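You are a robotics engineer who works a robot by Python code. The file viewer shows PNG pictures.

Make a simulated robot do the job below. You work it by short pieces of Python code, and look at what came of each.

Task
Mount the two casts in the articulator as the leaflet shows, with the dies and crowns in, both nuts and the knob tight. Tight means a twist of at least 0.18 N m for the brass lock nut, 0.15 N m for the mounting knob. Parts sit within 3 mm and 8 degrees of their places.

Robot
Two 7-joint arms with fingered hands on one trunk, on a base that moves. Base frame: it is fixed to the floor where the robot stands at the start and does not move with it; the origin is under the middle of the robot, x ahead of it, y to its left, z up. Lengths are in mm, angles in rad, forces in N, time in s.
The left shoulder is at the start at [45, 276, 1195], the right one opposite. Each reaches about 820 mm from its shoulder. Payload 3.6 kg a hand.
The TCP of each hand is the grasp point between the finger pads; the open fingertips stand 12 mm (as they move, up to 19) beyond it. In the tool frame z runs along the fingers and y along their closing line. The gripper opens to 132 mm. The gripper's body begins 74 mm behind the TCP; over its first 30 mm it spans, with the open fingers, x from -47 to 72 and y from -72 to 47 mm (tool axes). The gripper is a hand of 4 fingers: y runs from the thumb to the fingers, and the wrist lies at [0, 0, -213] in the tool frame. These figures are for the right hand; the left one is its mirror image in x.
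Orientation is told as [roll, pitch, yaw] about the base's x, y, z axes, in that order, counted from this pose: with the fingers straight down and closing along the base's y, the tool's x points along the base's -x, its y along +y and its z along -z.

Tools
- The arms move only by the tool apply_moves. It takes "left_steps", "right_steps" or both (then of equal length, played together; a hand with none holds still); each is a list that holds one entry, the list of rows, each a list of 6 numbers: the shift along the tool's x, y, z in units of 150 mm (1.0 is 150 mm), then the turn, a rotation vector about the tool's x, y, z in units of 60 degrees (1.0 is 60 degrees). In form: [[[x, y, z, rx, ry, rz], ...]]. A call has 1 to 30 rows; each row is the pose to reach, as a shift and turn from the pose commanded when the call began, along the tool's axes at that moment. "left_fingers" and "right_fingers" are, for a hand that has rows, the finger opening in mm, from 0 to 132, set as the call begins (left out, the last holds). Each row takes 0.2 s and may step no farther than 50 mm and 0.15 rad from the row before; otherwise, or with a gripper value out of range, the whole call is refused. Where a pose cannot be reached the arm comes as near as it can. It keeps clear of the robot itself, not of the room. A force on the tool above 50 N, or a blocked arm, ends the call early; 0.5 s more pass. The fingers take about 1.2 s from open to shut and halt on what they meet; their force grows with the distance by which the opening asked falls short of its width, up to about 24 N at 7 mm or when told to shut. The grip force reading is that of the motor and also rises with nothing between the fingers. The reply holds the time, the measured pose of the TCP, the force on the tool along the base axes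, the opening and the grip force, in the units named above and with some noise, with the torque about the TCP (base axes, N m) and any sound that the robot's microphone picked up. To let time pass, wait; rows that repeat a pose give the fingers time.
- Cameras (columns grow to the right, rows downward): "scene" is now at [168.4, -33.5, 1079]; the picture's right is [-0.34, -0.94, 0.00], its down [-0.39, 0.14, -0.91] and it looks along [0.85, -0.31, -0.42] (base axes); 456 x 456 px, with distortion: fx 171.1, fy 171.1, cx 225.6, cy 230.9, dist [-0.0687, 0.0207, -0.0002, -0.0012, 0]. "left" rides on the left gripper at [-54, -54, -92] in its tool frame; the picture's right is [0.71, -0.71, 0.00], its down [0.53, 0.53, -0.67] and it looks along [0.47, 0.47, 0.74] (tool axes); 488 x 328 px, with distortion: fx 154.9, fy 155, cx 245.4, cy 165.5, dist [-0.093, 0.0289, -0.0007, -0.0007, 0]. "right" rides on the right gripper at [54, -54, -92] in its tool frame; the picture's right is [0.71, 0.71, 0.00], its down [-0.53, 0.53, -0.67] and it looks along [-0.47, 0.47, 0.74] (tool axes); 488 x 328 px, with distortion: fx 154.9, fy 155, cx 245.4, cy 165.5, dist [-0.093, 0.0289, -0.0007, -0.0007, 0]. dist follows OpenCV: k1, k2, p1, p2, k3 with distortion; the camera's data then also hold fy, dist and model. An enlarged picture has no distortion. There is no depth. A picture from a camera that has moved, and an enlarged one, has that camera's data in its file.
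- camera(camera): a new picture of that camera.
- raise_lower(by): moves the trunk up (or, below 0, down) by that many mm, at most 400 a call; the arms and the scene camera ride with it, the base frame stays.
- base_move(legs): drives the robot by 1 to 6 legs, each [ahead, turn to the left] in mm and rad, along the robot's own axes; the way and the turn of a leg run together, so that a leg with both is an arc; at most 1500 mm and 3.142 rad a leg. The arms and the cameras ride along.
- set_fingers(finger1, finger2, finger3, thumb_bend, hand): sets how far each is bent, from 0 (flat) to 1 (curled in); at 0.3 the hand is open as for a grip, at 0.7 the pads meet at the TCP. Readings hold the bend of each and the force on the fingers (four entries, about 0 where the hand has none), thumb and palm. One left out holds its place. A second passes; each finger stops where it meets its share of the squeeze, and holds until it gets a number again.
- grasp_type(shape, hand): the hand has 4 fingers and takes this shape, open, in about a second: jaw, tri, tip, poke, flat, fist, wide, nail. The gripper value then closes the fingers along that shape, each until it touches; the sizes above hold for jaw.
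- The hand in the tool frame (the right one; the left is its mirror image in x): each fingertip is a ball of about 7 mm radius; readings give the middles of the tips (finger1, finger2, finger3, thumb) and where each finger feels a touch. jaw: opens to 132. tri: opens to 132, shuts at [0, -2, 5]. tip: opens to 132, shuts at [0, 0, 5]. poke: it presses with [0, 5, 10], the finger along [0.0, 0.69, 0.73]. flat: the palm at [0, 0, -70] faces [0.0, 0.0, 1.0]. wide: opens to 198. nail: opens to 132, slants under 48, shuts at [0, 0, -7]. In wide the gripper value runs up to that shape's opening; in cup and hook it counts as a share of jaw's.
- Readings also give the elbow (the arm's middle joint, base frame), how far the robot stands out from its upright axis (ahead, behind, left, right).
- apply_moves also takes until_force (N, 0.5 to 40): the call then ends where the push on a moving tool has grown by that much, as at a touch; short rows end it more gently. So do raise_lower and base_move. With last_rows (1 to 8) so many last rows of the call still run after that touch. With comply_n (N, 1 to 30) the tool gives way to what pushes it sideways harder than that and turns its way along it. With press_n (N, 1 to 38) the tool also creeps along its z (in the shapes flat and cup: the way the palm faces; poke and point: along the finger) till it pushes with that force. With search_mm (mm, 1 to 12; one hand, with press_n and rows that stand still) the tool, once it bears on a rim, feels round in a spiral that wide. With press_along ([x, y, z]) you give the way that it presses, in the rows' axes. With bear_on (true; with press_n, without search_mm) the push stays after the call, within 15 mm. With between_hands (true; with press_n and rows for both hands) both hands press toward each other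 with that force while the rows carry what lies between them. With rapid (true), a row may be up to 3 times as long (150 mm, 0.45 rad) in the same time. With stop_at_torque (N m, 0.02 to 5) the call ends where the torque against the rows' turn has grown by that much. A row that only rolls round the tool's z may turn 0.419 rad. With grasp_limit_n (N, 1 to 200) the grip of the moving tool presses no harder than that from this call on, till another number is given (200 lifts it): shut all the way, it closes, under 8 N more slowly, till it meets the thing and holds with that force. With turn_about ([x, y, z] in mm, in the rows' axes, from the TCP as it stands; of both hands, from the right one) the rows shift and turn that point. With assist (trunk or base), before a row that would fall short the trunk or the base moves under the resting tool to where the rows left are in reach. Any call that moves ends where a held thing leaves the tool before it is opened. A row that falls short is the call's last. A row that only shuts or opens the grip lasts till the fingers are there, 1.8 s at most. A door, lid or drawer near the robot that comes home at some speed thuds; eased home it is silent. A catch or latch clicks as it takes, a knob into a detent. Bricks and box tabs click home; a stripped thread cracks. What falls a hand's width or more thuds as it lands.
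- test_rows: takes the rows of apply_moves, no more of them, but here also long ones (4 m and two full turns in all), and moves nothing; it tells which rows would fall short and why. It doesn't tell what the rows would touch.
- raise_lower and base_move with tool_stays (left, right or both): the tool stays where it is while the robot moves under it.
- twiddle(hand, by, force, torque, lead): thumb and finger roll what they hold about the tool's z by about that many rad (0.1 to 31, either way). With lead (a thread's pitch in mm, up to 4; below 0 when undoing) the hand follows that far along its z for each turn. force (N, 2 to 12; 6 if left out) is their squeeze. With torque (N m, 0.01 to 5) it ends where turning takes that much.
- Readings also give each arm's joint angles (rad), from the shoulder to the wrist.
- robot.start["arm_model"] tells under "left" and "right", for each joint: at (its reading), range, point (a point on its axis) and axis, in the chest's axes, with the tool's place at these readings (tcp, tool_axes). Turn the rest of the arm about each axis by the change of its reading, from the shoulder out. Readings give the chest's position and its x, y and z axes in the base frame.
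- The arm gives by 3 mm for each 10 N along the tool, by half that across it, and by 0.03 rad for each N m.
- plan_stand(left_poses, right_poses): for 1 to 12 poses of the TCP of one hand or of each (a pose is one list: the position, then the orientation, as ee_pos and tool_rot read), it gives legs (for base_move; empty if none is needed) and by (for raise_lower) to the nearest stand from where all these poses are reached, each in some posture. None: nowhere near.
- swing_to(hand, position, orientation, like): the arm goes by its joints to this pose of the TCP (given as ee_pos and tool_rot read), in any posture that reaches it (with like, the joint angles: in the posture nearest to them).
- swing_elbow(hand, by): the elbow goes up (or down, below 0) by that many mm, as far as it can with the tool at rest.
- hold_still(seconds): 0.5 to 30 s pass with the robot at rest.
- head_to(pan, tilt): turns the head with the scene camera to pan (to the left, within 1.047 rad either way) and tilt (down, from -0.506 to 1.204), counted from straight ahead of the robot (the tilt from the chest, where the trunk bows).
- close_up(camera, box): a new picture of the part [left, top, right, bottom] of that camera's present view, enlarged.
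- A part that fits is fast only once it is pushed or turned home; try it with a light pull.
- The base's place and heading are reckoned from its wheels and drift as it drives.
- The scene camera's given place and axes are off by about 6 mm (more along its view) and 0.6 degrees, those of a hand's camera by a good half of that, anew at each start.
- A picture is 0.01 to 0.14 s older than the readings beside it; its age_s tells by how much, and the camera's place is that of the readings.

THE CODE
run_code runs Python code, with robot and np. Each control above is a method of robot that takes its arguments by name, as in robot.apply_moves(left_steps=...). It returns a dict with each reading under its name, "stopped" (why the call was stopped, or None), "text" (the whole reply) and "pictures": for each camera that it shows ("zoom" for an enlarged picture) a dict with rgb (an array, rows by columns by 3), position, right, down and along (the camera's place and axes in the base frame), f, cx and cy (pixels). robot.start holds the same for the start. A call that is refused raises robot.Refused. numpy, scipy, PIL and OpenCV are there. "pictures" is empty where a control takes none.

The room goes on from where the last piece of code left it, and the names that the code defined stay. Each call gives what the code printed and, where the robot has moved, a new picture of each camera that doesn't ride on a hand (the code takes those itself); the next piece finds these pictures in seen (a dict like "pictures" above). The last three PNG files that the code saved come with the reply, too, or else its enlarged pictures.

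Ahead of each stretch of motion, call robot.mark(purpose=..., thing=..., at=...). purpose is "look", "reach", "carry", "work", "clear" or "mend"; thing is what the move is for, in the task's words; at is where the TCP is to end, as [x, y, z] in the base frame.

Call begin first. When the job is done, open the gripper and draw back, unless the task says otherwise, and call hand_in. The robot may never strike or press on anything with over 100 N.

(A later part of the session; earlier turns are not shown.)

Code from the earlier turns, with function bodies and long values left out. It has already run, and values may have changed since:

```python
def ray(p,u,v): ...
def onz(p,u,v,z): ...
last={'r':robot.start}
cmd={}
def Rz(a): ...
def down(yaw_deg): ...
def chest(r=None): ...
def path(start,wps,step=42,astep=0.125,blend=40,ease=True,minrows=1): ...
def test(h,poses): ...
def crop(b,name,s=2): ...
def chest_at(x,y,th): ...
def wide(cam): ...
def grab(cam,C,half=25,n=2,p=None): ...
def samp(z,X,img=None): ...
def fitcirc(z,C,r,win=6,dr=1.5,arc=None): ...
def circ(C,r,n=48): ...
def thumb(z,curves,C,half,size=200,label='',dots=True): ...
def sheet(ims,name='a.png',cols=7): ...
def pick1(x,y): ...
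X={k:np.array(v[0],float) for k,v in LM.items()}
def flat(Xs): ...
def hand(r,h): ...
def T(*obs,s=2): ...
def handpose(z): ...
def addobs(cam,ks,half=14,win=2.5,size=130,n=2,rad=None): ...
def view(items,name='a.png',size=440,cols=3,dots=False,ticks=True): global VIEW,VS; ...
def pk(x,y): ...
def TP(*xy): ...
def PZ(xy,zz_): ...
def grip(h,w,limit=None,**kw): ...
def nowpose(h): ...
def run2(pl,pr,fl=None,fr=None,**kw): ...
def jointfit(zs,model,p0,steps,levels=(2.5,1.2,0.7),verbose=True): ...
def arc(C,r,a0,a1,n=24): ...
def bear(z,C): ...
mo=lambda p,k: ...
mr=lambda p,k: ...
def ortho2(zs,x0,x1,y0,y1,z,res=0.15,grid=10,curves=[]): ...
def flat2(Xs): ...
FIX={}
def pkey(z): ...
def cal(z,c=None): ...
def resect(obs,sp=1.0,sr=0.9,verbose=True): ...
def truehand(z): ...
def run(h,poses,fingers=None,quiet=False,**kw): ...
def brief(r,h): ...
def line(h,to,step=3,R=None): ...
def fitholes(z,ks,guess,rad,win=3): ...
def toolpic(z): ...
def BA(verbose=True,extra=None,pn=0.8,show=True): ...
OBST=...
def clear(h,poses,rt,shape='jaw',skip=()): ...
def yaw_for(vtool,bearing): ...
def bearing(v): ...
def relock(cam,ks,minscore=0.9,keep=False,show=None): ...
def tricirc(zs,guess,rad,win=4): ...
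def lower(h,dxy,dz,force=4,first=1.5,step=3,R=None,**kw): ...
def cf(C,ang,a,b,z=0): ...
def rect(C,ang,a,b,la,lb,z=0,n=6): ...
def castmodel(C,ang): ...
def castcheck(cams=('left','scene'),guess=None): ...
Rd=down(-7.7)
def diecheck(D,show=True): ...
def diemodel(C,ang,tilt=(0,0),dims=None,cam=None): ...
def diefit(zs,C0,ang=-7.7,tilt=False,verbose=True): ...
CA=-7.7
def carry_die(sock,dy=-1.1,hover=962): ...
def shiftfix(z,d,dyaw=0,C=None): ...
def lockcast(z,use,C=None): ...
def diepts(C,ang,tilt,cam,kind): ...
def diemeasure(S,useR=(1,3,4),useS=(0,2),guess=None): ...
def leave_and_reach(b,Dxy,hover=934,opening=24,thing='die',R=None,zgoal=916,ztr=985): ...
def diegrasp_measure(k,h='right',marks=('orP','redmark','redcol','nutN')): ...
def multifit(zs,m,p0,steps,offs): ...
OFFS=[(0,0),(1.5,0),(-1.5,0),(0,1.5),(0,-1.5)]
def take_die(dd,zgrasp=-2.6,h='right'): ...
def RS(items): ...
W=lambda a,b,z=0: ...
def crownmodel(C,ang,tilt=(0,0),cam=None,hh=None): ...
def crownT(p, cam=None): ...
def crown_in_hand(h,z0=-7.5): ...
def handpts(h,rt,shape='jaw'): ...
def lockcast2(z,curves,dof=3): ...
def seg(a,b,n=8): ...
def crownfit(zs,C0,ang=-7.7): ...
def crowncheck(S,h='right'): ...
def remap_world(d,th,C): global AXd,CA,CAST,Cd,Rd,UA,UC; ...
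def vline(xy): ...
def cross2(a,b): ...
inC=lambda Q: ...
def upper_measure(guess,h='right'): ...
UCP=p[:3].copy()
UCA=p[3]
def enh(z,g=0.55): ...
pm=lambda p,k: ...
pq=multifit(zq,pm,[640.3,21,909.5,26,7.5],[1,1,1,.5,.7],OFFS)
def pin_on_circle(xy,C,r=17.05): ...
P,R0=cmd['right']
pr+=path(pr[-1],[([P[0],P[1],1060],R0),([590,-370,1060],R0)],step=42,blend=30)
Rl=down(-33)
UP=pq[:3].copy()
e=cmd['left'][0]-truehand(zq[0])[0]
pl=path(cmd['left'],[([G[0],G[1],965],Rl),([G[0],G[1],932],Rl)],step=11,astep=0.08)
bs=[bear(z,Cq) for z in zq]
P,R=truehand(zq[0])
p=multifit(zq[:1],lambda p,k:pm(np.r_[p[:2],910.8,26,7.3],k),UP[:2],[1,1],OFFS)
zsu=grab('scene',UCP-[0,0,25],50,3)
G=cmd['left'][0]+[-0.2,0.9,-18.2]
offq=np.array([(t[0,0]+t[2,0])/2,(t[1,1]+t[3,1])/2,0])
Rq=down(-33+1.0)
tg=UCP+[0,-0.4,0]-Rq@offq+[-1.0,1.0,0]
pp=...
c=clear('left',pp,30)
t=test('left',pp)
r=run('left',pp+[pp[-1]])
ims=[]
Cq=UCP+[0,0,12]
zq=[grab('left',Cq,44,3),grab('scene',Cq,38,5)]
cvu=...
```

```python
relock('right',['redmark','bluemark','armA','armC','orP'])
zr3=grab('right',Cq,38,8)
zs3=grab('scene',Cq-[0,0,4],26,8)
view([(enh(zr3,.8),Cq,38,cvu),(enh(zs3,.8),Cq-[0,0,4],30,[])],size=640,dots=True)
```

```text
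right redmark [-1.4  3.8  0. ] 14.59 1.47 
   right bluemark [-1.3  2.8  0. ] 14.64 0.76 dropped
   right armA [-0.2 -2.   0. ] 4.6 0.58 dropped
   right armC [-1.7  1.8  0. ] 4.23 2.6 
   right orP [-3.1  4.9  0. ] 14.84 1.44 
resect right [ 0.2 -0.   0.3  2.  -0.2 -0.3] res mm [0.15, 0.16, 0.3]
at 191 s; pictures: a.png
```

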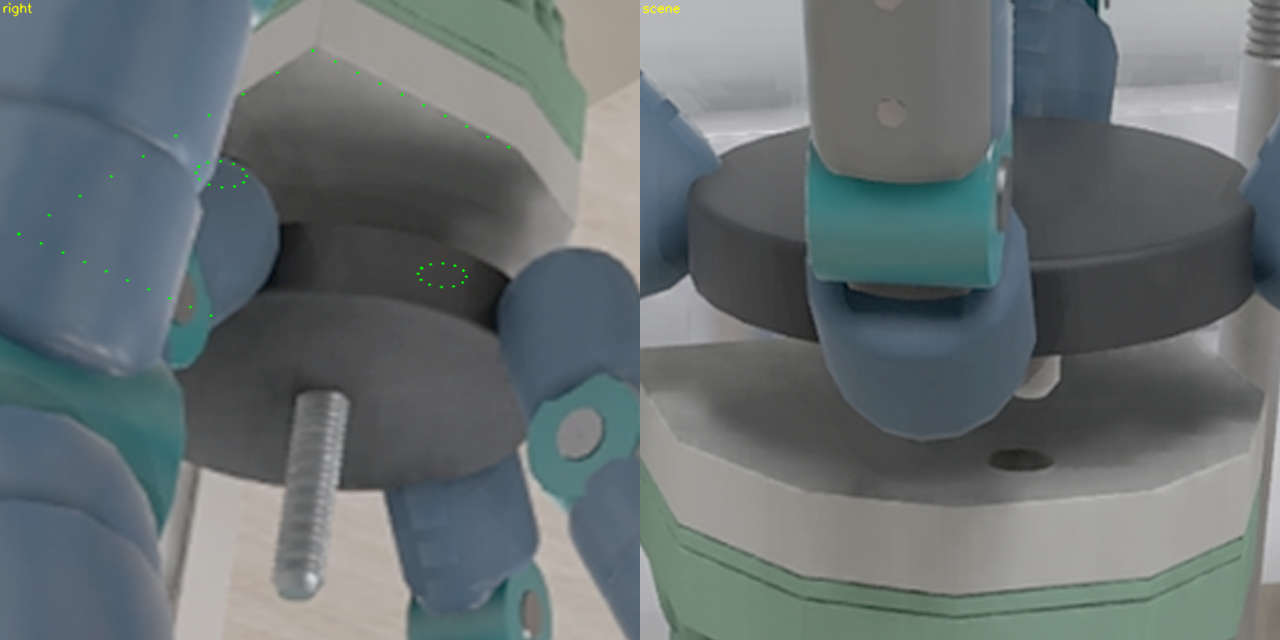

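```python
pinpk=pk(1031.5,392); holepk=pk(1022,460)
relock('left',['bluemark','nutN','armA'])
def um(p):
    cv=[circ(cf(p[:3],p[3],-17.05,0),3,16)]+[seg(cf(p[:3],p[3],*a),cf(p[:3],p[3],*b),10) for a,b in[((26,-28),(26,28)),((25,29),(-3,29)),((25,-29),(-3,-29))]]
    return cv
def um2(p,k):
    F=lambda a,b:seg(cf(p[:3],p[3],*a),cf(p[:3],p[3],*b),10)
    if k==0: return [F((26,-28),(26,-15)),F((26,14),(26,28)),F((25,-29),(-3,-29)),F((26,29),(22,29))]
    return [circ(cf(p[:3],p[3],-17.05,0),3,24),F((25,29),(-3,29)),F((26,28),(26,14)),F((18,-29),(-3,-29))]
pu=multifit(zq,um2,[*UCP,UCA],[.7,.7,.5,1],OFFS); print('cast',inC(pu[:3]),pu[3]-CA)
bs=[bear(z,Cq) for z in zq]; P,R=truehand(zq[0]); C0=P+R@np.array([0.8,0.4,2.5])
pm2=lambda p,k:pm(np.r_[p,26,7.3],k)+[circ(p+[0,0,22.2],2.2,12)]*(k==0)
pq=multifit(zq,pm2,C0,[1,1,1],OFFS); print('plate-cast',Rz(-np.radians(pu[3]))@(pq-pu[:3]))
z,u,v=pinpk; o,d=ray(cal(z),u,v); oc=(o-pq)[:2]; a=d[:2]@d[:2]; b=2*oc@d[:2]; c=oc@oc-17.05**2; Q=o+d*(-b-np.sqrt(b*b-4*a*c))/(2*a)
print('pin',Q-pq,bearing(pq-Q)-pu[3],'hole',onz(cal(holepk[0]),*holepk[1:],pu[2])-cf(pu[:3],pu[3],-17.05,0))
view([(enh(z,.9),Cq,40,um2(pu,k)+pm2(pq,k)) for k,z in enumerate(zq)],size=560,dots=True)
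```

```text
left bluemark [0.3 0.  0. ] 14.49 0.94 
   left nutN [-0.3  0.2  0. ] 13.7 1.16 
   left armA [ 1.  -0.4  0. ] 4.94 2.39 
resect left [ 0.2  0.7  0.1  0.5 -0.2  0.9] res mm [0.31, 0.15, 0.28]
best [500.07, -152.37, 985.09, -7.7] 0.804
cast [-0.4 -1.1 50.2] 0.2862359346283254
best [498.45, -151.58, 1005.72] 0.712
plate-cast [-1.7  0.6 20.6]
pin [-17.    1.5 -13.6] 2.628039604467233 hole [ 0.6 -0.5  0. ]
at 191 s; pictures: a.png
```

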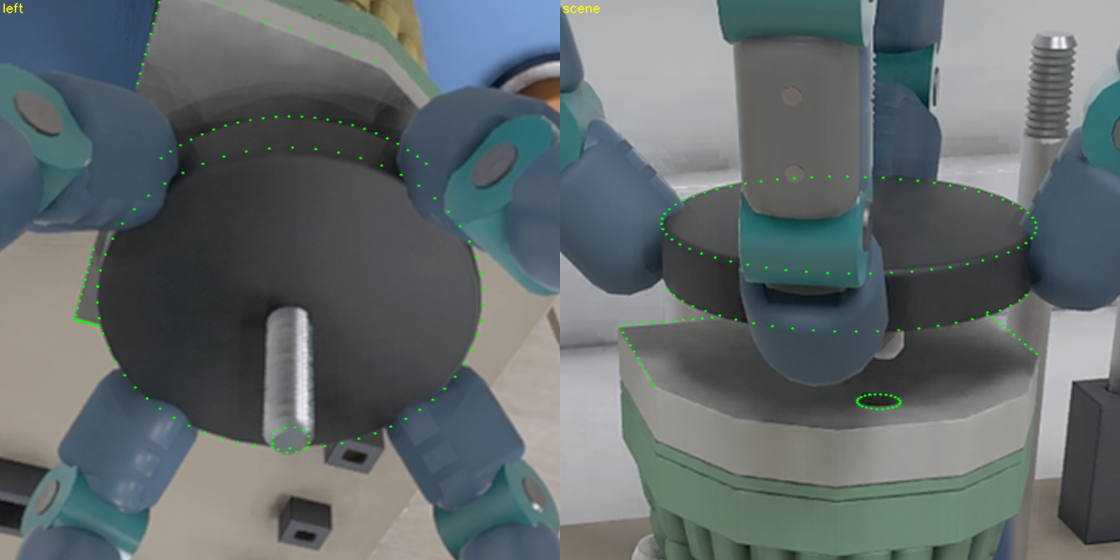

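```python
UCP=pu[:3].copy(); UCA=pu[3]
r=lower('left',[1.7,-0.8],17,force=3,first=1.5,step=2,R=Rz(np.radians(-2.0))@cmd['left'][1])
def plate_measure():
    global zq,bs
    relock('scene',['orP','armA','armC','nutN','redcol']); relock('left',['bluemark','nutN','armA'])
    zq=[grab('left',Cq,44,3),grab('scene',Cq,38,5)]; bs=[bear(z,Cq) for z in zq]
    pu=multifit(zq,um2,[*UCP,UCA],[.7,.7,.5,1],OFFS[:1]); P,R=truehand(zq[0]); C0=P+R@np.array([0.8,0.4,2.5])
    pq=multifit(zq,pm2,C0,[1,1,1],OFFS); print('cast',inC(pu[:3]),'plate-cast',Rz(-np.radians(pu[3]))@(pq-pu[:3]))
    view([(enh(z,.9),Cq-[0,0,5],40,um2(pu,k)+pm2(pq,k)) for k,z in enumerate(zq)],size=520,dots=True); return pu,pq
pu,pq=plate_measure()
```

```text
t=193.5 left P=[ 501.4 -151.7  998. ] cmd=[ 501.1 -152.4  997.5] rpy=[ -0.1   0.  -33.9] F=[0.3, 0.8, -0.3] mF=None T=[0.04, -0.03, 0.0] open=46.2 grip=9.6 q7=-0.565
   stopped in row 8 (left hand): the force on the tool changed by as much as was asked; the commanded pose now lies on the row's line, as far along as the tool got
went down 10.5
tips [[-29.1, -0.3, 5.5], [0.4, 29.7, 5.1], [29.6, 0.2, 5.0], [-0.1, -29.0, 4.7]] forces [8.3, 9.0, 9.1, 0.1, 8.7, 0.0] {'left_touch': [[-25.5, 0.0, 4.8], [-0.4, 25.9, 4.9], [25.5, 0.3, 5.2], [-0.1, -25.4, 6.3]]}
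   scene orP [0.4 0.3 0. ] 15.08 1.64 
   scene armA [0.1 0.3 0. ] 4.62 1.51 
   scene armC [-0.   0.2  0. ] 4.01 1.6 
   scene nutN [-0.   0.1  0. ] 13.72 1.46 
   scene redcol [0.3 0.2 0. ] 15.01 1.63 
resect scene [ 0.5 -0.1  0.  -0.1 -0.2 -0. ] res mm [0.19, 0.07, 0.12, 0.08, 0.06]
   left bluemark [ 0.3 -1.   0. ] 14.52 0.94 
   left nutN [-0.4 -1.6  0. ] 13.69 1.16 
   left armA [ 1.  -1.5  0. ] 4.94 2.44 
resect left [ 0.1  1.3  0.6  0.1 -0.4  1. ] res mm [0.24, 0.11, 0.22]
best [500.82, -152.29, 985.11, -8.19] 0.743
best [500.79, -152.58, 995.72] 0.673
cast [ 0.3 -0.9 50.2] plate-cast [ 0.  -0.3 10.6]
at 194 s; pictures: scene, a.png
```

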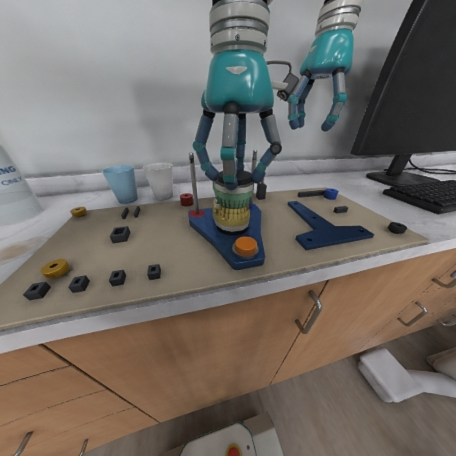

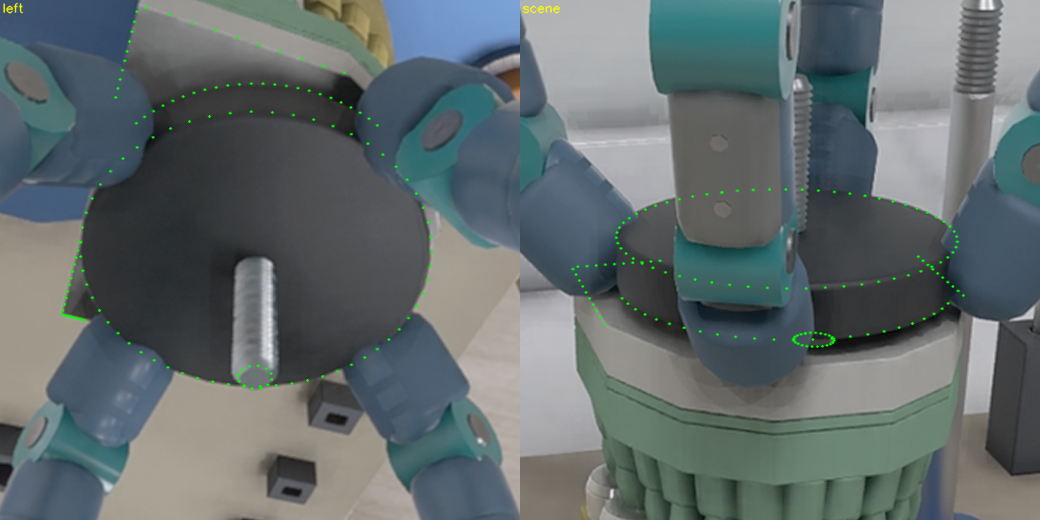

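```python
UCP=pu[:3].copy(); UCA=pu[3]
OBST['uplate']=(UCP[0],UCP[1],26,993); OBST['stud']=(UCP[0],UCP[1],3.2,1015)
P,R0=cmd['left']
pl=[(P+[0,0,0.7],R0),(P+[0,0,2],R0),(P+[0,0,12],R0)]; pl+=path(pl[-1],[([P[0],P[1],1055],R0),([590,130,1055],R0)],step=44,blend=25)
Rs=down(37); S2=X['sl2']
pr=[cmd['right']]*3+path(cmd['right'],[([S2[0]+1,S2[1],1045],Rs),([S2[0]+1,S2[1],985],Rs)],step=26,astep=0.11,blend=25)
print(len(pl),clear('left',pl[2:],37),test('left',pl),len(pr),clear('right',pr+[([S2[0],S2[1],959],Rs)],21),test('right',pr))
robot.mark(purpose='reach',thing='spacer sleeve',at=[float(S2[0]),float(S2[1]),959])
r=run2(pl,pr+[pr[-1]],fl=60,fr=30); hand(r,'right')
def scene_lock(): 
    import io,contextlib
    with contextlib.redirect_stdout(io.StringIO()): relock('scene',['orP','armA','armC','nutN','redcol'])
    print('scene fix',FIX.get(pkey(wide('scene'))))
scene_lock(); relock('right',['redmark','redcol','sl1'])
zq=[grab('right',S2,25,3),grab('scene',S2,25,3)]; P,R=truehand(zq[0])
sm=lambda p,k:[circ(p[:3],p[3],24),circ(p[:3],p[4],36)]
p=multifit(zq[:1],lambda p,k:sm([p[0],p[1],960.6,p[2],p[3]],k),[*S2[:2],4.3,9.2],[1,1,.3,.3],OFFS); print(P,'sleeve-hand',np.r_[p[:2],960.6]-P)
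zsu=grab('scene',UCP,42,3)
view([(z,S2,22,sm([p[0],p[1],960.6,p[2],p[3]],k)) for k,z in enumerate(zq)]+[(enh(zsu,.9),UCP,42,[circ(UCP+[0,0,7.6],26,40)])],size=440,dots=True)
```

```text
13 {'uplate': 3.7, 'corner1': 4.3, 'stack': 5.2, 'corner-1': 6.6, 'postB': 21.6} every row is in reach 14 {'sl2': 4.0, 'sl1': 16.6, 'pin': 18.2} every row is in reach
t=197.5 left P=[ 590.6  130.9 1054.2] cmd=[ 590.  130. 1055.] rpy=[ -0.1  -0.1 -33.9] F=[0.1, 0.1, 0.2] mF=None T=[0.03, 0.01, 0.01] open=59.8 grip=0.1 q7=-0.894
t=197.5 right P=[ 619.7 -227.6  984.7] cmd=[ 621.6 -228.3  985. ] rpy=[-0.1  0.1 37.3] F=[0.7, -0.2, -0.2] mF=None T=[0.01, 0.0, 0.05] open=29.8 grip=0.1 q7=-1.398
tips [[22.3, -0.8, 5.2], [-0.3, 21.6, 5.1], [-21.5, -0.5, 5.4], [0.8, -21.6, 5.2]] forces [0.1, 0.1, 0.0, 0.1, 0.0, 0.0] {}
scene fix [ 0.6 -0.2 -0.1 -0.2 -0.3  0. ]
   right redmark [ 0.1 -0.5  0. ] 14.35 1.09 
   right redcol [ 0.7 -0.3  0. ] 14.99 1.47 
   right sl1 [ 4.3 -2.9  0. ] 4.48 2.05 
resect right [ 2.8  2.   1.6  1.5 -2.3  0. ] res mm [0.21, 0.26, 3.19]
best [619.77, -227.43, 4.87, 9.55] 0.758
[ 617.9 -226.2  983.7] sleeve-hand [  1.9  -1.2 -23.1]
at 198 s; pictures: scene, a.png
```

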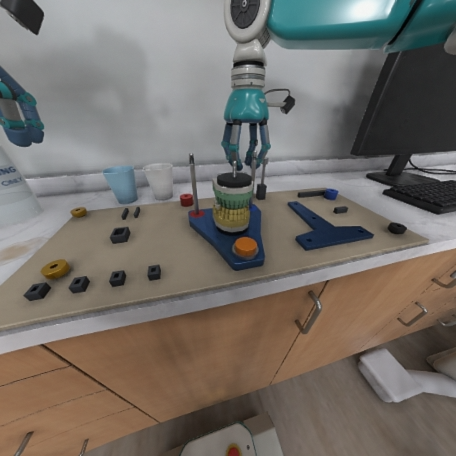

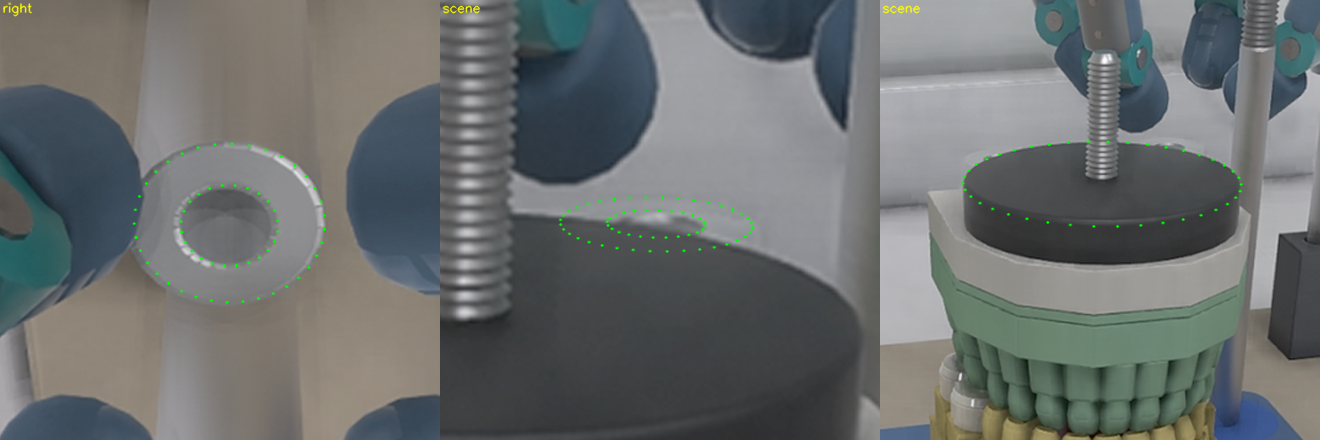

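```python
relock('right',['redmark','redcol']); P,R=truehand(zq[0])
p=multifit(zq[:1],lambda p,k:sm([p[0],p[1],960.6,p[2],p[3]],k),[*S2[:2],4.6,9.5],[1,1,.3,.3],OFFS); dd=np.r_[p[:2],960.6]-P; print(P,'sleeve-hand',dd)
z=grab('right',X['sl1'],25,3); p1=multifit([z],lambda p,k:sm([p[0],p[1],960.6,p[2],p[3]],k),[*(X['sl1'][:2]+[4,-3]),4.6,9.5],[1,1,.3,.3],OFFS); X['sl1'][:2]=p1[:2]; OBST['sl1']=(*p1[:2],9.6,961)
G=cmd['right'][0]+dd+[0,0,-2.5]
r=run('right',[(G+[0,0,17],Rs),(G+[0,0,8],Rs),(G+[0,0,2],Rs),(G,Rs)]); assert max(r['right_finger forces'])<1
r=grip('right',0,8); del OBST['sl2']
t=np.array(r['right_touch'],float); offs=np.array([(t[0,0]+t[2,0])/2,(t[1,1]+t[3,1])/2,0]); print(offs)
PB=X['postB']; tg=PB-Rd@offs+[1.3,0,0]
pp=[(G+[0,0,8],Rs)]; pp+=path(pp[-1],[([G[0],G[1],1105],down(10)),([tg[0],tg[1],1105],Rd),([tg[0],tg[1],1090],Rd)],step=30,blend=18)
c=clear('right',pp,13); t=test('right',pp); print(len(pp),c,t)
assert min(c.values())>5 and 'every' in t
robot.mark(purpose='carry',thing='spacer sleeve',at=[float(PB[0]),float(PB[1]),972])
r=run('right',pp+[pp[-1]]); hand(r,'right')
scene_lock(); relock('right',['redmark','bluemark','redcol','orP'])
Cq=PB+[0,0,30]; zq=[grab('right',Cq,45,3),grab('scene',Cq,48,3)]
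view([(z,Cq,46,[circ(PB,2.6,12)]) for z in zq],size=600,dots=True)
```

```text
right redmark [ 0.1 -0.5  0. ] 14.36 1.09 
   right redcol [ 0.7 -0.3  0. ] 14.99 1.45 
resect right [ 0.4  0.3  1.2 -0.1  0.2  0. ] res mm [0.13, 0.15]
best [621.31, -228.74, 4.56, 9.92] 0.78
[ 619.2 -227.4  983.4] sleeve-hand [  2.1  -1.3 -22.8]
best [628.13, -179.34, 4.47, 10.04] 1.129
t=198.6 right P=[ 620.9 -229.4  960.5] cmd=[ 623.7 -229.6  959.7] rpy=[-0.1  0.1 37.3] F=[0.4, 1.1, 0.0] mF=None T=[0.01, -0.01, -0.03] open=29.8 grip=0.0 q7=-1.414
t=199.7 right P=[ 621.1 -229.6  960.5] cmd=[ 623.7 -229.6  959.7] rpy=[-0.1  0.1 37.3] F=[0.0, 0.0, 0.4] mF=[-0.04, 0.02, 0.38] T=[0.0, 0.04, 0.01] open=14.6 grip=7.9 q7=-1.414
tips [[15.0, 0.0, 5.3], [0.0, 15.2, 5.3], [-14.2, -0.2, 4.7], [0.1, -14.3, 4.7]] forces [6.1, 7.3, 5.7, 0.0, 6.0, 0.1] {'right_touch': [[9.5, 1.4, 5.1], [0.6, 10.5, 5.1], [-10.1, 0.3, 4.4], [0.9, -8.6, 5.0]]}
[-0.3  1.   0. ]
11 {'pin': 15.7, 'sl1': 18.7} every row is in reach
t=202.3 right P=[ 551.8 -215.1 1088.8] cmd=[ 553.1 -214.6 1090. ] rpy=[ 0.   0.3 -8. ] F=[0.4, -0.4, 0.0] mF=None T=[0.01, -0.01, 0.01] open=14.7 grip=8.0 q7=-0.393
tips [[13.7, -0.1, 4.7], [0.0, 15.2, 5.3], [-14.2, -0.2, 4.7], [0.1, -13.4, 4.8]] forces [6.8, 7.8, 6.8, 0.0, 6.8, 0.1] {'right_touch': [[9.8, 1.2, 4.7], [-0.4, 11.5, 4.7], [-9.1, -0.1, 4.3], [1.2, -8.9, 5.1]]}
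scene fix [ 0.6 -0.2 -0.  -0.2 -0.2  0.1]
   right redmark [-1.6  0.7  0. ] 14.48 1.34 
   right bluemark [-1.2  0.5  0. ] 14.56 0.92 
   right redcol [-1.3  0.2  0. ] 15.32 0.68 dropped
   right orP [-1.8  1.3  0. ] 14.86 1.95 
resect right [-0.7 -0.6  0.7 -1.  -0.5 -0.6] res mm [0.26, 0.25, 0.2]
at 202 s; pictures: scene, a.png
```

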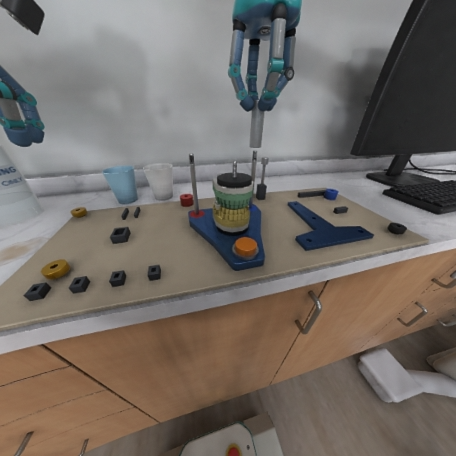

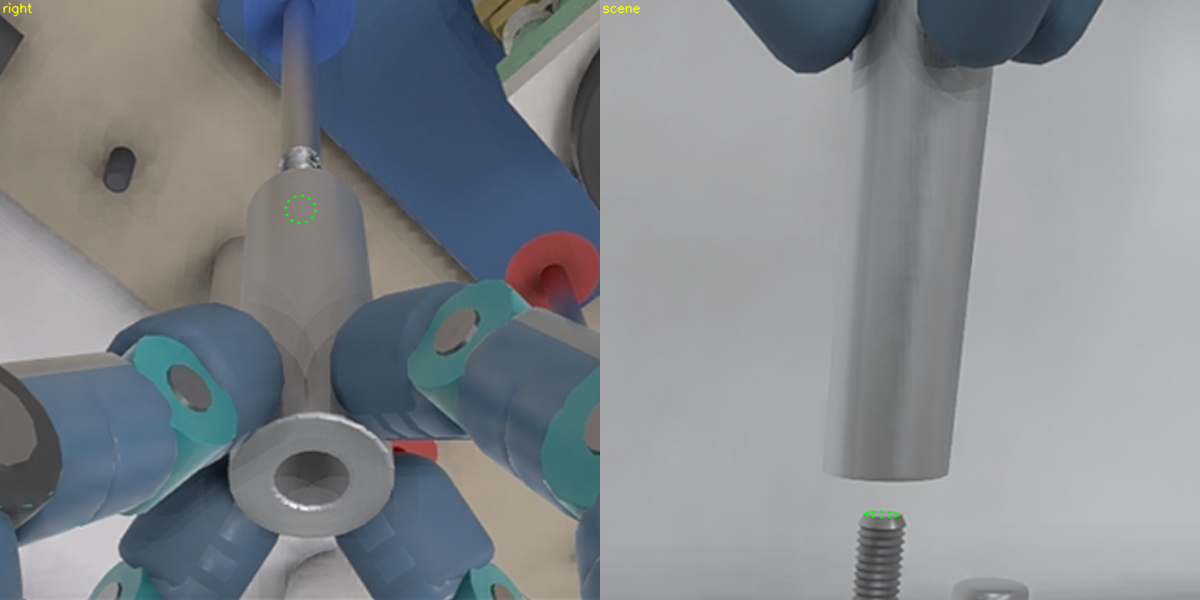

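```python
import inspect
robot.mark(purpose='carry',thing='grey sleeve onto the blue post',at=[553.2,-214.7,973])
r=lower('right',(0.2,-0.2),119,force=5,first=2,step=4.5)
```

```text
t=204.4 right P=[ 551.2 -213.4 1067.9] cmd=[ 553.3 -214.8 1067.3] rpy=[ 0.   0.3 -7.9] F=[0.1, -0.2, 0.9] mF=None T=[-0.03, 0.06, -0.01] open=15.4 grip=8.0 q7=-0.389
   stopped in row 8 (right hand): the force on the tool changed by as much as was asked; the commanded pose now lies on the row's line, as far along as the tool got
went down 22.7
tips [[13.7, -0.1, 4.7], [0.0, 15.2, 5.3], [-14.4, -0.3, 3.7], [0.1, -13.4, 4.8]] forces [6.7, 7.9, 6.8, 0.0, 7.0, 0.1] {'right_touch': [[11.0, 1.3, 4.6], [-0.3, 10.7, 5.1], [-9.5, -0.1, 4.6], [0.2, -9.3, 5.0]]}
at 204 s; pictures: scene
```

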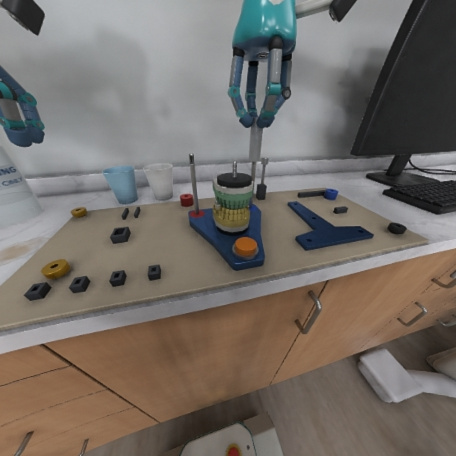

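```python
C=np.array([552.2,-213.7,1003])
zs=grab('scene',C,40,3); zr=grab('right',C,30,3)
view([(zs,C+[0,0,15],45),(zs,C,15),(zr,C,25)],size=500)
print(last['r']['text'])
```

```text
time_s: 204.4
left_ee_pos: [590.4, 130.9, 1054.4]
left_tool_rot: [-0.001, -0.002, -0.592]
left_wrist_force: [0.0, 0.3, 0.0]
left_torque: [0.0, 0.0, -0.01]
left_opening: 59.8
left_finger_force: 0.0
left_shape: jaw
left_bend: [0.52, 0.52, 0.52, 0.52]
left_finger forces: [0.1, 0.1, 0.0, 0.1, 0.0, 0.0]
left_fingertips: [[-37.0, 0.2, 5.0], [0.0, 35.5, 5.0], [36.5, -0.8, 5.0], [0.5, -36.8, 4.7]]
left_joint angles: [1.477, 0.951, -1.114, 1.77, -1.45, 1.695, -0.892]
left_elbow: [476.6, 393.6, 1228.2]
right_ee_pos: [551.2, -213.4, 1067.9]
right_tool_rot: [0.0, 0.006, -0.138]
right_wrist_force: [0.1, -0.2, 0.9]
right_torque: [-0.03, 0.06, -0.01]
right_opening: 15.4
right_finger_force: 8.0
right_shape: jaw
right_bend: [0.66, 0.65, 0.66, 0.66]
right_finger forces: [6.7, 7.9, 6.8, 0.0, 7.0, 0.1]
right_fingertips: [[13.7, -0.1, 4.7], [0.0, 15.2, 5.3], [-14.4, -0.3, 3.7], [0.1, -13.4, 4.8]]
right_touch: [[11.0, 1.3, 4.6], [-0.3, 10.7, 5.1], [-9.5, -0.1, 4.6], [0.2, -9.3, 5.0]]
right_joint angles: [1.574, 0.836, -1.171, 1.672, 1.726, -1.689, -0.389]
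right_elbow: [383.6, -443.9, 1244.4]
right joints allow a turn about the tool's z of: [3.491, -2.618]
trunk travel left (down, up): [-455.0, 221.0]
robot x, y, heading: [112.4, -4.2, -0.132]
stands out: [519.0, 253.0, 507.0, 466.0]
chest position: [117.0, -3.1, 1177.1]
chest axes: [[0.9911, -0.1319, -0.0203], [0.1319, 0.9913, 0.0], [0.0201, -0.0027, 0.9998]]
head pan, tilt: [-0.25, 0.6]
stopped in row 8 (right hand): the force on the tool changed by as much as was asked; the commanded pose now lies on the row's line, as far along as the tool got
at 204 s; pictures: a.png
```

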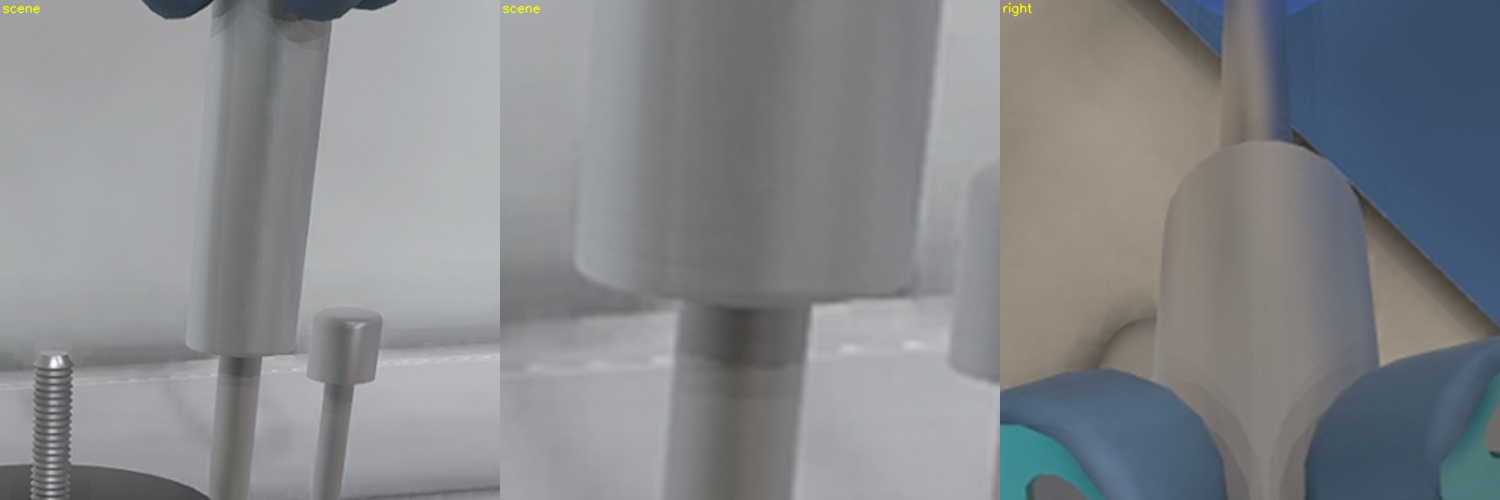

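```python
r=lower('right',(0,0),97,force=8,first=2,step=4.5)
```

```text
t=209.5 right P=[ 552.9 -213.7  973.5] cmd=[ 553.3 -214.8  970.3] rpy=[ 0.   0.2 -7.9] F=[-0.9, 0.1, 5.1] mF=None T=[-0.02, 0.0, 0.02] open=15.5 grip=7.8 q7=-0.377
went down 97.0
tips [[13.6, 0.2, 4.2], [0.0, 15.2, 5.3], [-14.3, -0.1, 4.5], [0.1, -13.4, 4.8]] forces [7.6, 7.5, 7.6, 0.0, 7.5, 0.0] {'right_touch': [[9.9, 1.1, 3.9], [-1.1, 9.5, 5.1], [-9.1, -0.8, 4.6], [1.0, -8.3, 4.8]]}
at 210 s; pictures: scene
```

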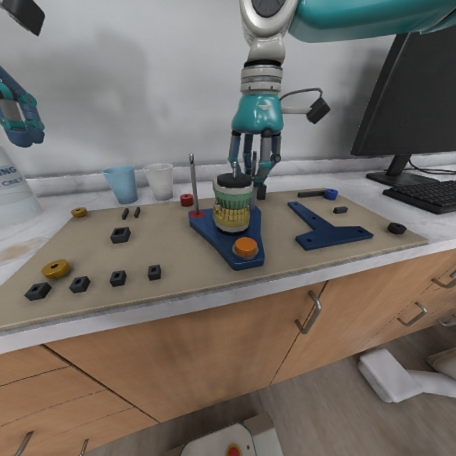

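```python
OBST['slB']=(552.2,-213.7,10,974.5)
robot.mark(purpose='clear',thing='grey sleeve on the blue post',at=[553,-214.5,1035])
P0=cmd['right'][0].copy()
r=run('right',[(P0+[0,0,1.5],Rd)],fingers=30)
S1=X['sl1']
pp=path(cmd['right'],[(np.array([553.2,-214.5,1048.]),Rd),(np.array([S1[0]+0.5,S1[1]-0.5,1048.]),Rd),(np.array([S1[0]+0.5,S1[1]-0.5,985.]),Rd)],blend=22)
print(len(pp),clear('right',pp,22),test('right',pp))
for p in pp: print(p[0])
```

```text
t=210.2 right P=[ 551.5 -214.6  970.3] cmd=[ 553.3 -214.8  971.8] rpy=[-0.1  0.3 -7.9] F=[1.1, -0.2, 1.0] mF=None T=[-0.02, 0.05, -0.01] open=21.1 grip=0.0 q7=-0.377
7 {'slB': 3.3, 'postB': 9.0, 'sl1': 14.9, 'corner-1': 15.8, 'stack': 22.3, 'uplate': 23.8} every row is in reach
[ 553.3 -214.7  993.8]
[ 553.9 -214.3 1033.2]
[ 576.7 -203.7 1048. ]
[ 612.9 -187.1 1047.7]
[ 628.6 -179.8 1025. ]
[ 628.6 -179.8  997. ]
[ 628.6 -179.8  985. ]
at 210 s; pictures: scene
```

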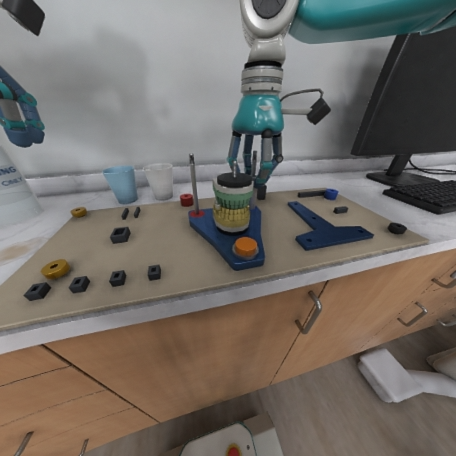

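```python
robot.mark(purpose='reach',thing='second grey sleeve',at=[S1[0],S1[1],958])
pp=[(cmd['right'][0]+[0,0,4],Rd)]+pp
r=run('right',pp); hand(r,'right')
zr=grab('right',S1,25,3); zs=grab('scene',S1,40,2)
zb=grab('right',[552.2,-213.7,940],60,2)
view([(zr,S1,25,[circ(S1,10,24),circ(S1,4.5,16)]),(zs,S1+[0,0,10],40,[circ(S1,10,24)]),(zb,[552.2,-213.7,940],60)],size=500)
```

```text
t=212.4 right P=[ 626.6 -179.7  984.4] cmd=[ 628.6 -179.8  985. ] rpy=[-0.2  0.2 -7.8] F=[0.8, -0.2, -0.4] mF=None T=[-0.02, -0.04, 0.01] open=29.9 grip=0.0 q7=-0.562
tips [[20.5, 0.3, 4.6], [0.4, 22.4, 5.5], [-21.7, 0.7, 5.1], [0.2, -20.5, 5.8]] forces [0.1, 0.0, 0.0, 0.1, 0.1, 0.0] {}
at 212 s; pictures: scene, a.png
```

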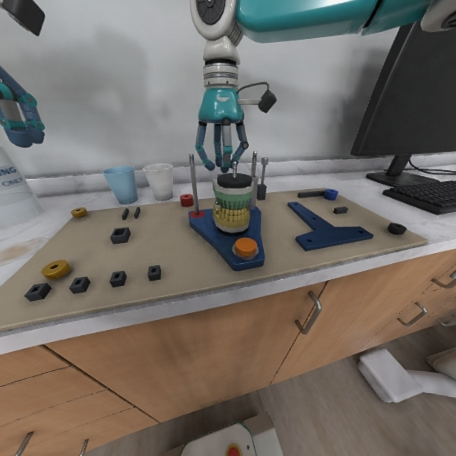

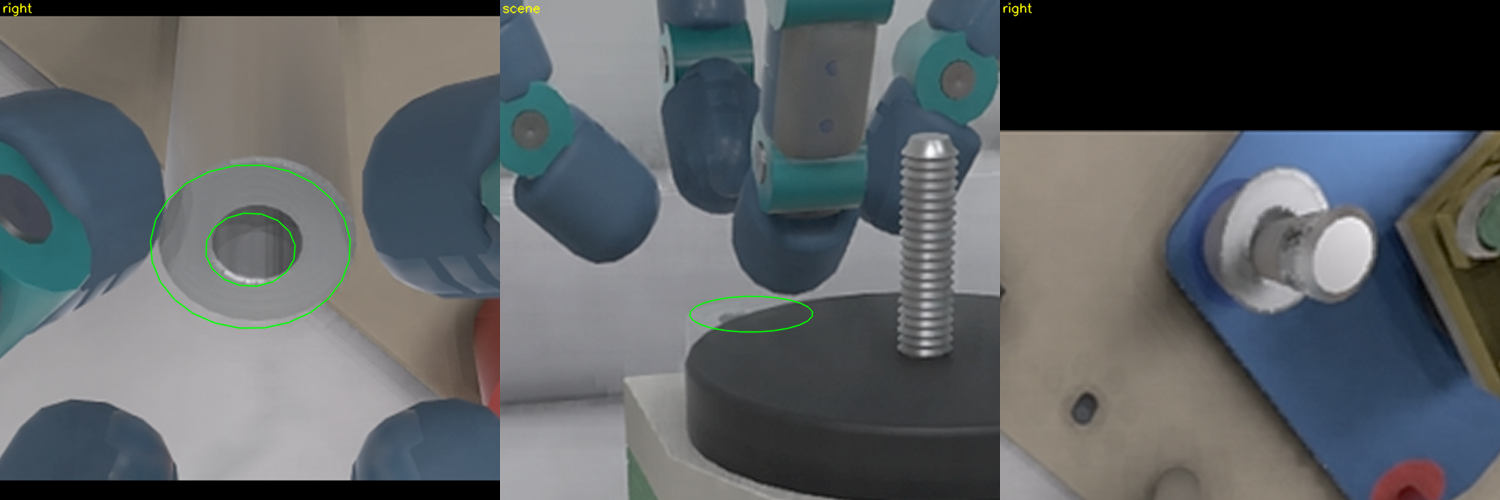

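```python
for i in range(3):
    z=grab('right',S1,25,2); C,rr,s=fitcirc(cal(z),S1,4.5,win=3,dr=0.5); Ph,Rh=truehand(z)
    print(C,rr,s,'hand',Ph,'rel',C-Ph)
```

```text
[ 627.  -179.4  960.7] 4.464086349064809 1.9979686737060547 hand [ 625.6 -179.1  983.4] rel [  1.4  -0.3 -22.7]
[ 627.  -179.4  960.7] 4.463095053592184 2.022582530975342 hand [ 625.6 -179.1  983.4] rel [  1.4  -0.3 -22.7]
[ 627.  -179.4  960.7] 4.4639435393676745 1.993673324584961 hand [ 625.6 -179.1  983.4] rel [  1.4  -0.3 -22.7]
at 212 s; pictures: 1897_zoom.png, 1899_zoom.png, 1900_zoom.png
```

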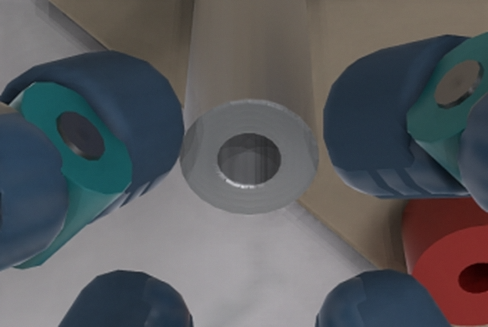

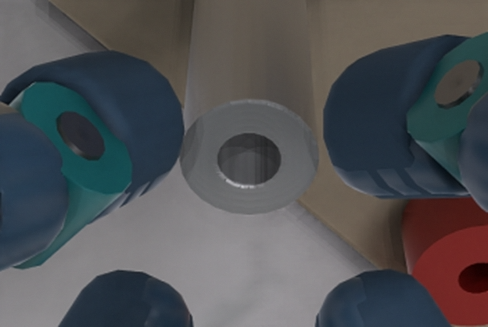

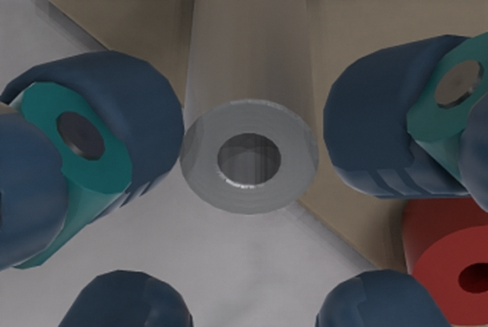

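```python
P=cmd['right'][0]+[1.1,-0.7,0]
r=run('right',[(np.array([P[0],P[1],z]),Rd) for z in (974,963,959.5)])
r=grip('right',0,8)
```

```text
t=213.3 right P=[ 628.1 -179.8  959.5] cmd=[ 629.7 -180.5  959.5] rpy=[-0.2  0.2 -7.8] F=[1.4, 0.3, -0.2] mF=None T=[-0.01, -0.02, 0.02] open=29.9 grip=0.0 q7=-0.571
t=214.4 right P=[ 628.2 -179.9  959.7] cmd=[ 629.7 -180.5  959.5] rpy=[-0.1  0.2 -7.8] F=[0.1, 0.4, -0.9] mF=[0.36, -0.02, 0.45] T=[0.02, -0.01, -0.02] open=16.5 grip=8.0 q7=-0.571
tips [[14.7, -0.3, 4.6], [0.0, 15.5, 4.5], [-13.7, 0.1, 5.2], [-0.3, -14.1, 5.4]] forces [3.9, 5.3, 3.9, 0.0, 4.4, 0.0] {'right_touch': [[10.4, 1.2, 5.4], [-0.2, 10.6, 5.6], [-9.6, 1.3, 5.5], [0.0, -8.5, 5.1]]}
at 214 s; pictures: scene
```

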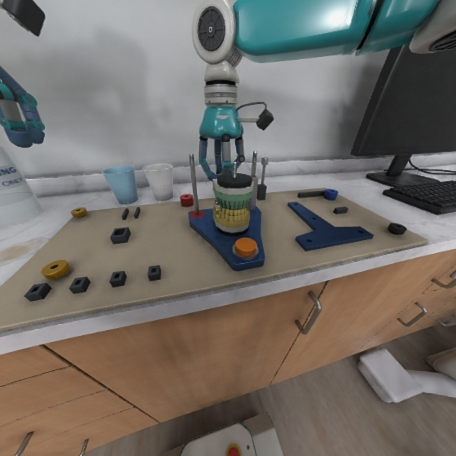

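```python
OBST.pop('sl1',None)
PR=X['postR']; P=cmd['right'][0].copy()
tgt=np.array([PR[0]+1.0,PR[1]-0.9,1090.5])
pp=[(P+[0,0,6],Rd)]+path((P+[0,0,6],Rd),[(np.array([P[0],P[1],1060.]),Rd),(np.array([tgt[0]+25,tgt[1]-30,1104.]),Rd),(np.array([tgt[0],tgt[1],1104.]),Rd),(tgt,Rd)],blend=20)
print(test('right',pp))
for p in pp: print(p[0])
```

```text
every row is in reach
[ 629.7 -180.5  965.5]
[ 629.7 -180.5  987.3]
[ 629.7 -180.5 1026.9]
[ 625.4 -175.1 1063. ]
[ 606.8 -151.9 1087.9]
[ 585.1 -125.4 1103.7]
[ 569.1 -106.1 1101.4]
[ 568.5 -105.4 1090.5]
at 214 s; pictures: scene
```

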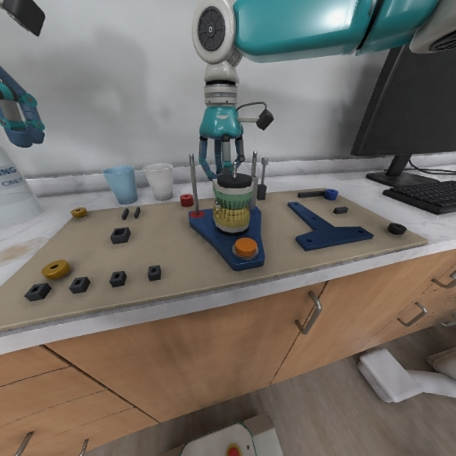

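```python
robot.mark(purpose='carry',thing='second grey sleeve onto the red post',at=[tgt[0],tgt[1],972])
r=run('right',pp); hand(r,'right')
C=PR+[0,0,2]
zs=grab('scene',C,30,3); zr=grab('right',C,25,3); zl=grab('left',C,30,3)
view([(zs,C+[0,0,10],35),(zr,C,22)]+([(zl,C+[0,0,10],35)] if zl else []),size=500)
```

```text
t=217.1 right P=[ 566.5 -104.9 1089.6] cmd=[ 568.5 -105.4 1090.5] rpy=[-0.1  0.2 -7.8] F=[0.2, -0.1, -0.6] mF=None T=[-0.03, -0.03, -0.01] open=16.2 grip=7.9 q7=-0.297
tips [[14.2, 0.4, 4.2], [0.0, 16.0, 5.1], [-13.7, 0.1, 5.2], [0.0, -12.7, 5.6]] forces [6.2, 8.6, 6.4, 0.1, 6.8, 0.0] {'right_touch': [[10.0, 2.8, 4.4], [0.4, 12.0, 4.8], [-9.7, 1.1, 4.8], [-0.6, -8.7, 5.2]]}
at 217 s; pictures: scene, a.png
```

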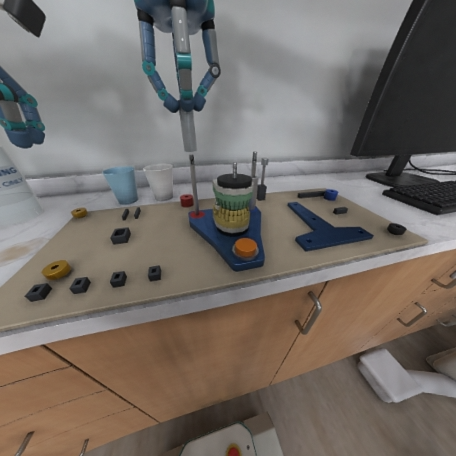

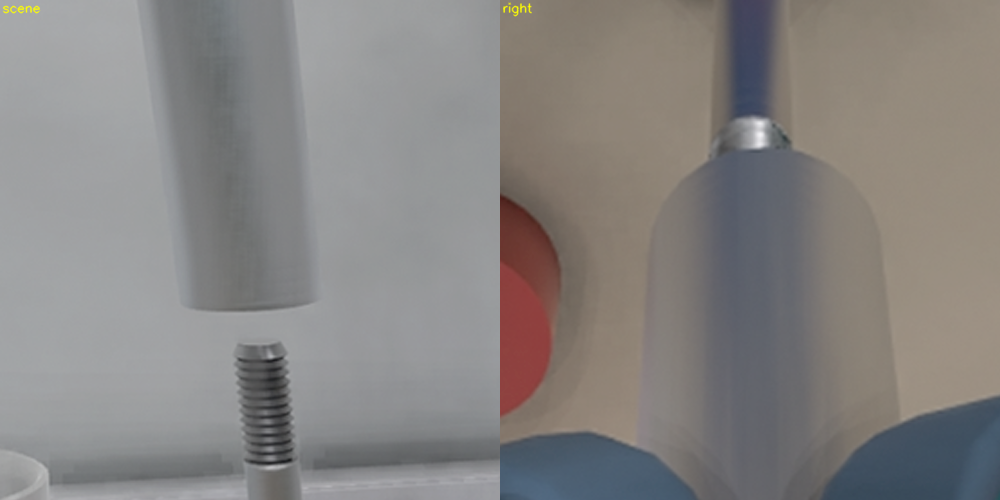

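```python
r=lower('right',(0.55,-1.2),119.5,force=7,first=2,step=4.5)
```

```text
t=219.2 right P=[ 567.9 -106.2 1066.6] cmd=[ 569.  -106.6 1066.1] rpy=[-0.1  0.3 -7.8] F=[0.0, 0.8, -0.6] mF=None T=[-0.03, 0.0, 0.02] open=16.3 grip=7.7 q7=-0.29
   stopped in row 8 (right hand): the force on the tool changed by as much as was asked; the commanded pose now lies on the row's line, as far along as the tool got
went down 24.4
tips [[14.9, 0.4, 5.7], [0.0, 16.0, 5.1], [-13.7, 0.1, 5.2], [0.0, -12.7, 5.6]] forces [6.9, 9.3, 7.3, 0.0, 6.4, 0.0] {'right_touch': [[9.5, 1.1, 4.8], [-0.1, 11.4, 4.8], [-9.9, 0.2, 4.7], [1.3, -9.6, 4.7]]}
at 219 s; pictures: scene
```

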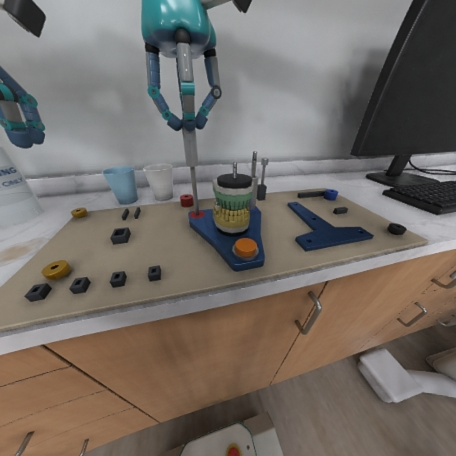

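```python
r=lower('right',(0,0.2),95.5,force=8,first=2,step=4.5)
```

```text
t=224.1 right P=[ 568.2 -105.8  972. ] cmd=[ 569.  -106.4  970.6] rpy=[-0.1  0.1 -7.8] F=[-0.4, 0.5, 2.0] mF=None T=[0.02, 0.02, 0.01] open=15.7 grip=7.9 q7=-0.278
went down 95.5
tips [[14.9, 0.4, 5.7], [-0.4, 14.8, 4.9], [-13.7, 0.1, 5.2], [0.0, -12.7, 5.6]] forces [6.6, 9.3, 7.0, 0.0, 6.2, 0.0] {'right_touch': [[10.5, 2.3, 4.4], [0.1, 10.8, 5.5], [-10.4, 1.0, 5.1], [0.9, -9.3, 4.8]]}
at 224 s; pictures: scene
```

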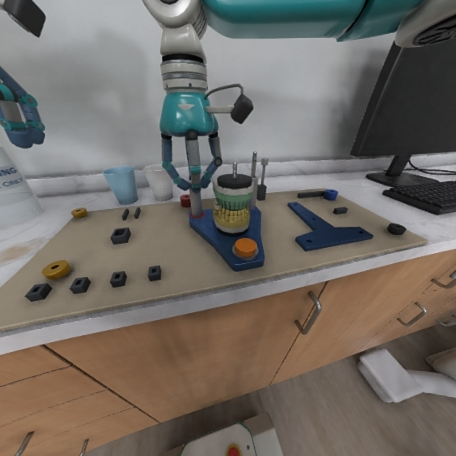

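```python
OBST['slR']=(567.5,-104.5,10,974.5)
RC=X['redcol']
for yw in (-30,-20,-8,5,15,30):
    R=down(yw)
    pp=path(cmd['right'],[(np.array([569,-106.4,1048.]),Rd),(np.array([RC[0],RC[1],1048.]),R),(np.array([RC[0],RC[1],912.]),R)],blend=22)
    print(yw,len(pp),clear('right',pp[2:],29,skip=('redcol',)) if 0 else '',test('right',pp))
    c0=cmd['right']; cmd['right']=pp[2]; print('   ',clear('right',pp[3:],29,skip=('redcol',))); cmd['right']=c0
```

```text
-30 10  every row is in reach
    {'postR': -9.8, 'slR': 15.0, 'clearcup': 15.3}
-20 9  every row is in reach
    {'postR': 4.4, 'slR': 19.8, 'clearcup': 23.5}
-8 9  every row is in reach
    {'slR': 13.7, 'clearcup': 17.3, 'postR': 18.0}
5 9  every row is in reach
    {'clearcup': 8.0, 'slR': 11.0, 'postR': 17.0}
15 10  every row is in reach
    {'clearcup': 3.0, 'slR': 13.5, 'postR': 17.5}
30 12  every row is in reach
    {'clearcup': 0.7, 'postR': 17.5, 'slR': 22.8}
at 224 s; pictures: scene
```

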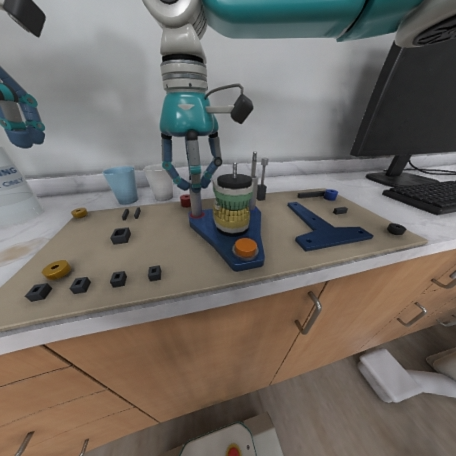

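```python
robot.mark(purpose='clear',thing='grey sleeve on the red post',at=[569,-106,1040])
P0=cmd['right'][0].copy()
r=run('right',[(P0+[0,0,0.5],Rd)],fingers=30)
r=run('right',[(P0+[-0.3,0.5,5],Rd),(P0+[-0.5,0.8,28],Rd)],quiet=True)
robot.mark(purpose='reach',thing='red collar',at=[RC[0],RC[1],912])
pp=path(cmd['right'],[(np.array([568.5,-105.4,1050.]),Rd),(np.array([RC[0]+1.3,RC[1]-0.7,1050.]),Rd),(np.array([RC[0]+1.3,RC[1]-0.7,940.]),Rd)],blend=22)
print(clear('right',pp,29,skip=('redcol',)))
r=run('right',pp,fingers=44); hand(r,'right')
z=grab('right',RC,25,3); C,rr,s=fitcirc(cal(z),RC,4.2,win=3,dr=0.6); C2,r2,s2=fitcirc(cal(z),RC,15,win=3,dr=0.6); Ph,Rh=truehand(z)
print(C,rr,s,C2,r2,s2,'hand',Ph,'rel',C-Ph)
zs=grab('scene',PR-[0,0,60],70,2)
view([(z,RC,25,[circ(C2,r2,24),circ(C,rr,16)]),(zs,PR-[0,0,55],70)],size=600)
```

```text
t=225.3 right P=[ 568.4 -106.   971.6] cmd=[ 569.  -106.4  971.1] rpy=[-0.1  0.2 -7.8] F=[0.1, 0.1, 0.0] mF=None T=[0.03, -0.01, 0.0] open=29.9 grip=0.0 q7=-0.278
{'postR': 14.1, 'slR': 14.8, 'clearcup': 18.9, 'corner1': 22.1}
t=228.1 right P=[647.7 -99.  940.4] cmd=[650.8 -99.9 940. ] rpy=[-0.1  0.3 -7.8] F=[-0.1, 0.7, -0.3] mF=None T=[0.0, 0.0, 0.02] open=43.4 grip=0.0 q7=-0.604
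tips [[27.6, 0.7, 5.0], [-0.1, 28.9, 4.3], [-28.0, -0.6, 5.1], [-0.2, -28.2, 4.9]] forces [0.0, 0.1, 0.0, 0.0, 0.0, 0.0] {}
[ 648.7 -100.1  913.2] 4.5039800548039794 2.1446423530578613 [ 648.7 -100.1  913.2] 14.894602046734569 1.5961518287658691 hand [647.6 -99.  938.2] rel [  1.   -1.1 -25. ]
at 228 s; pictures: scene, a.png
```

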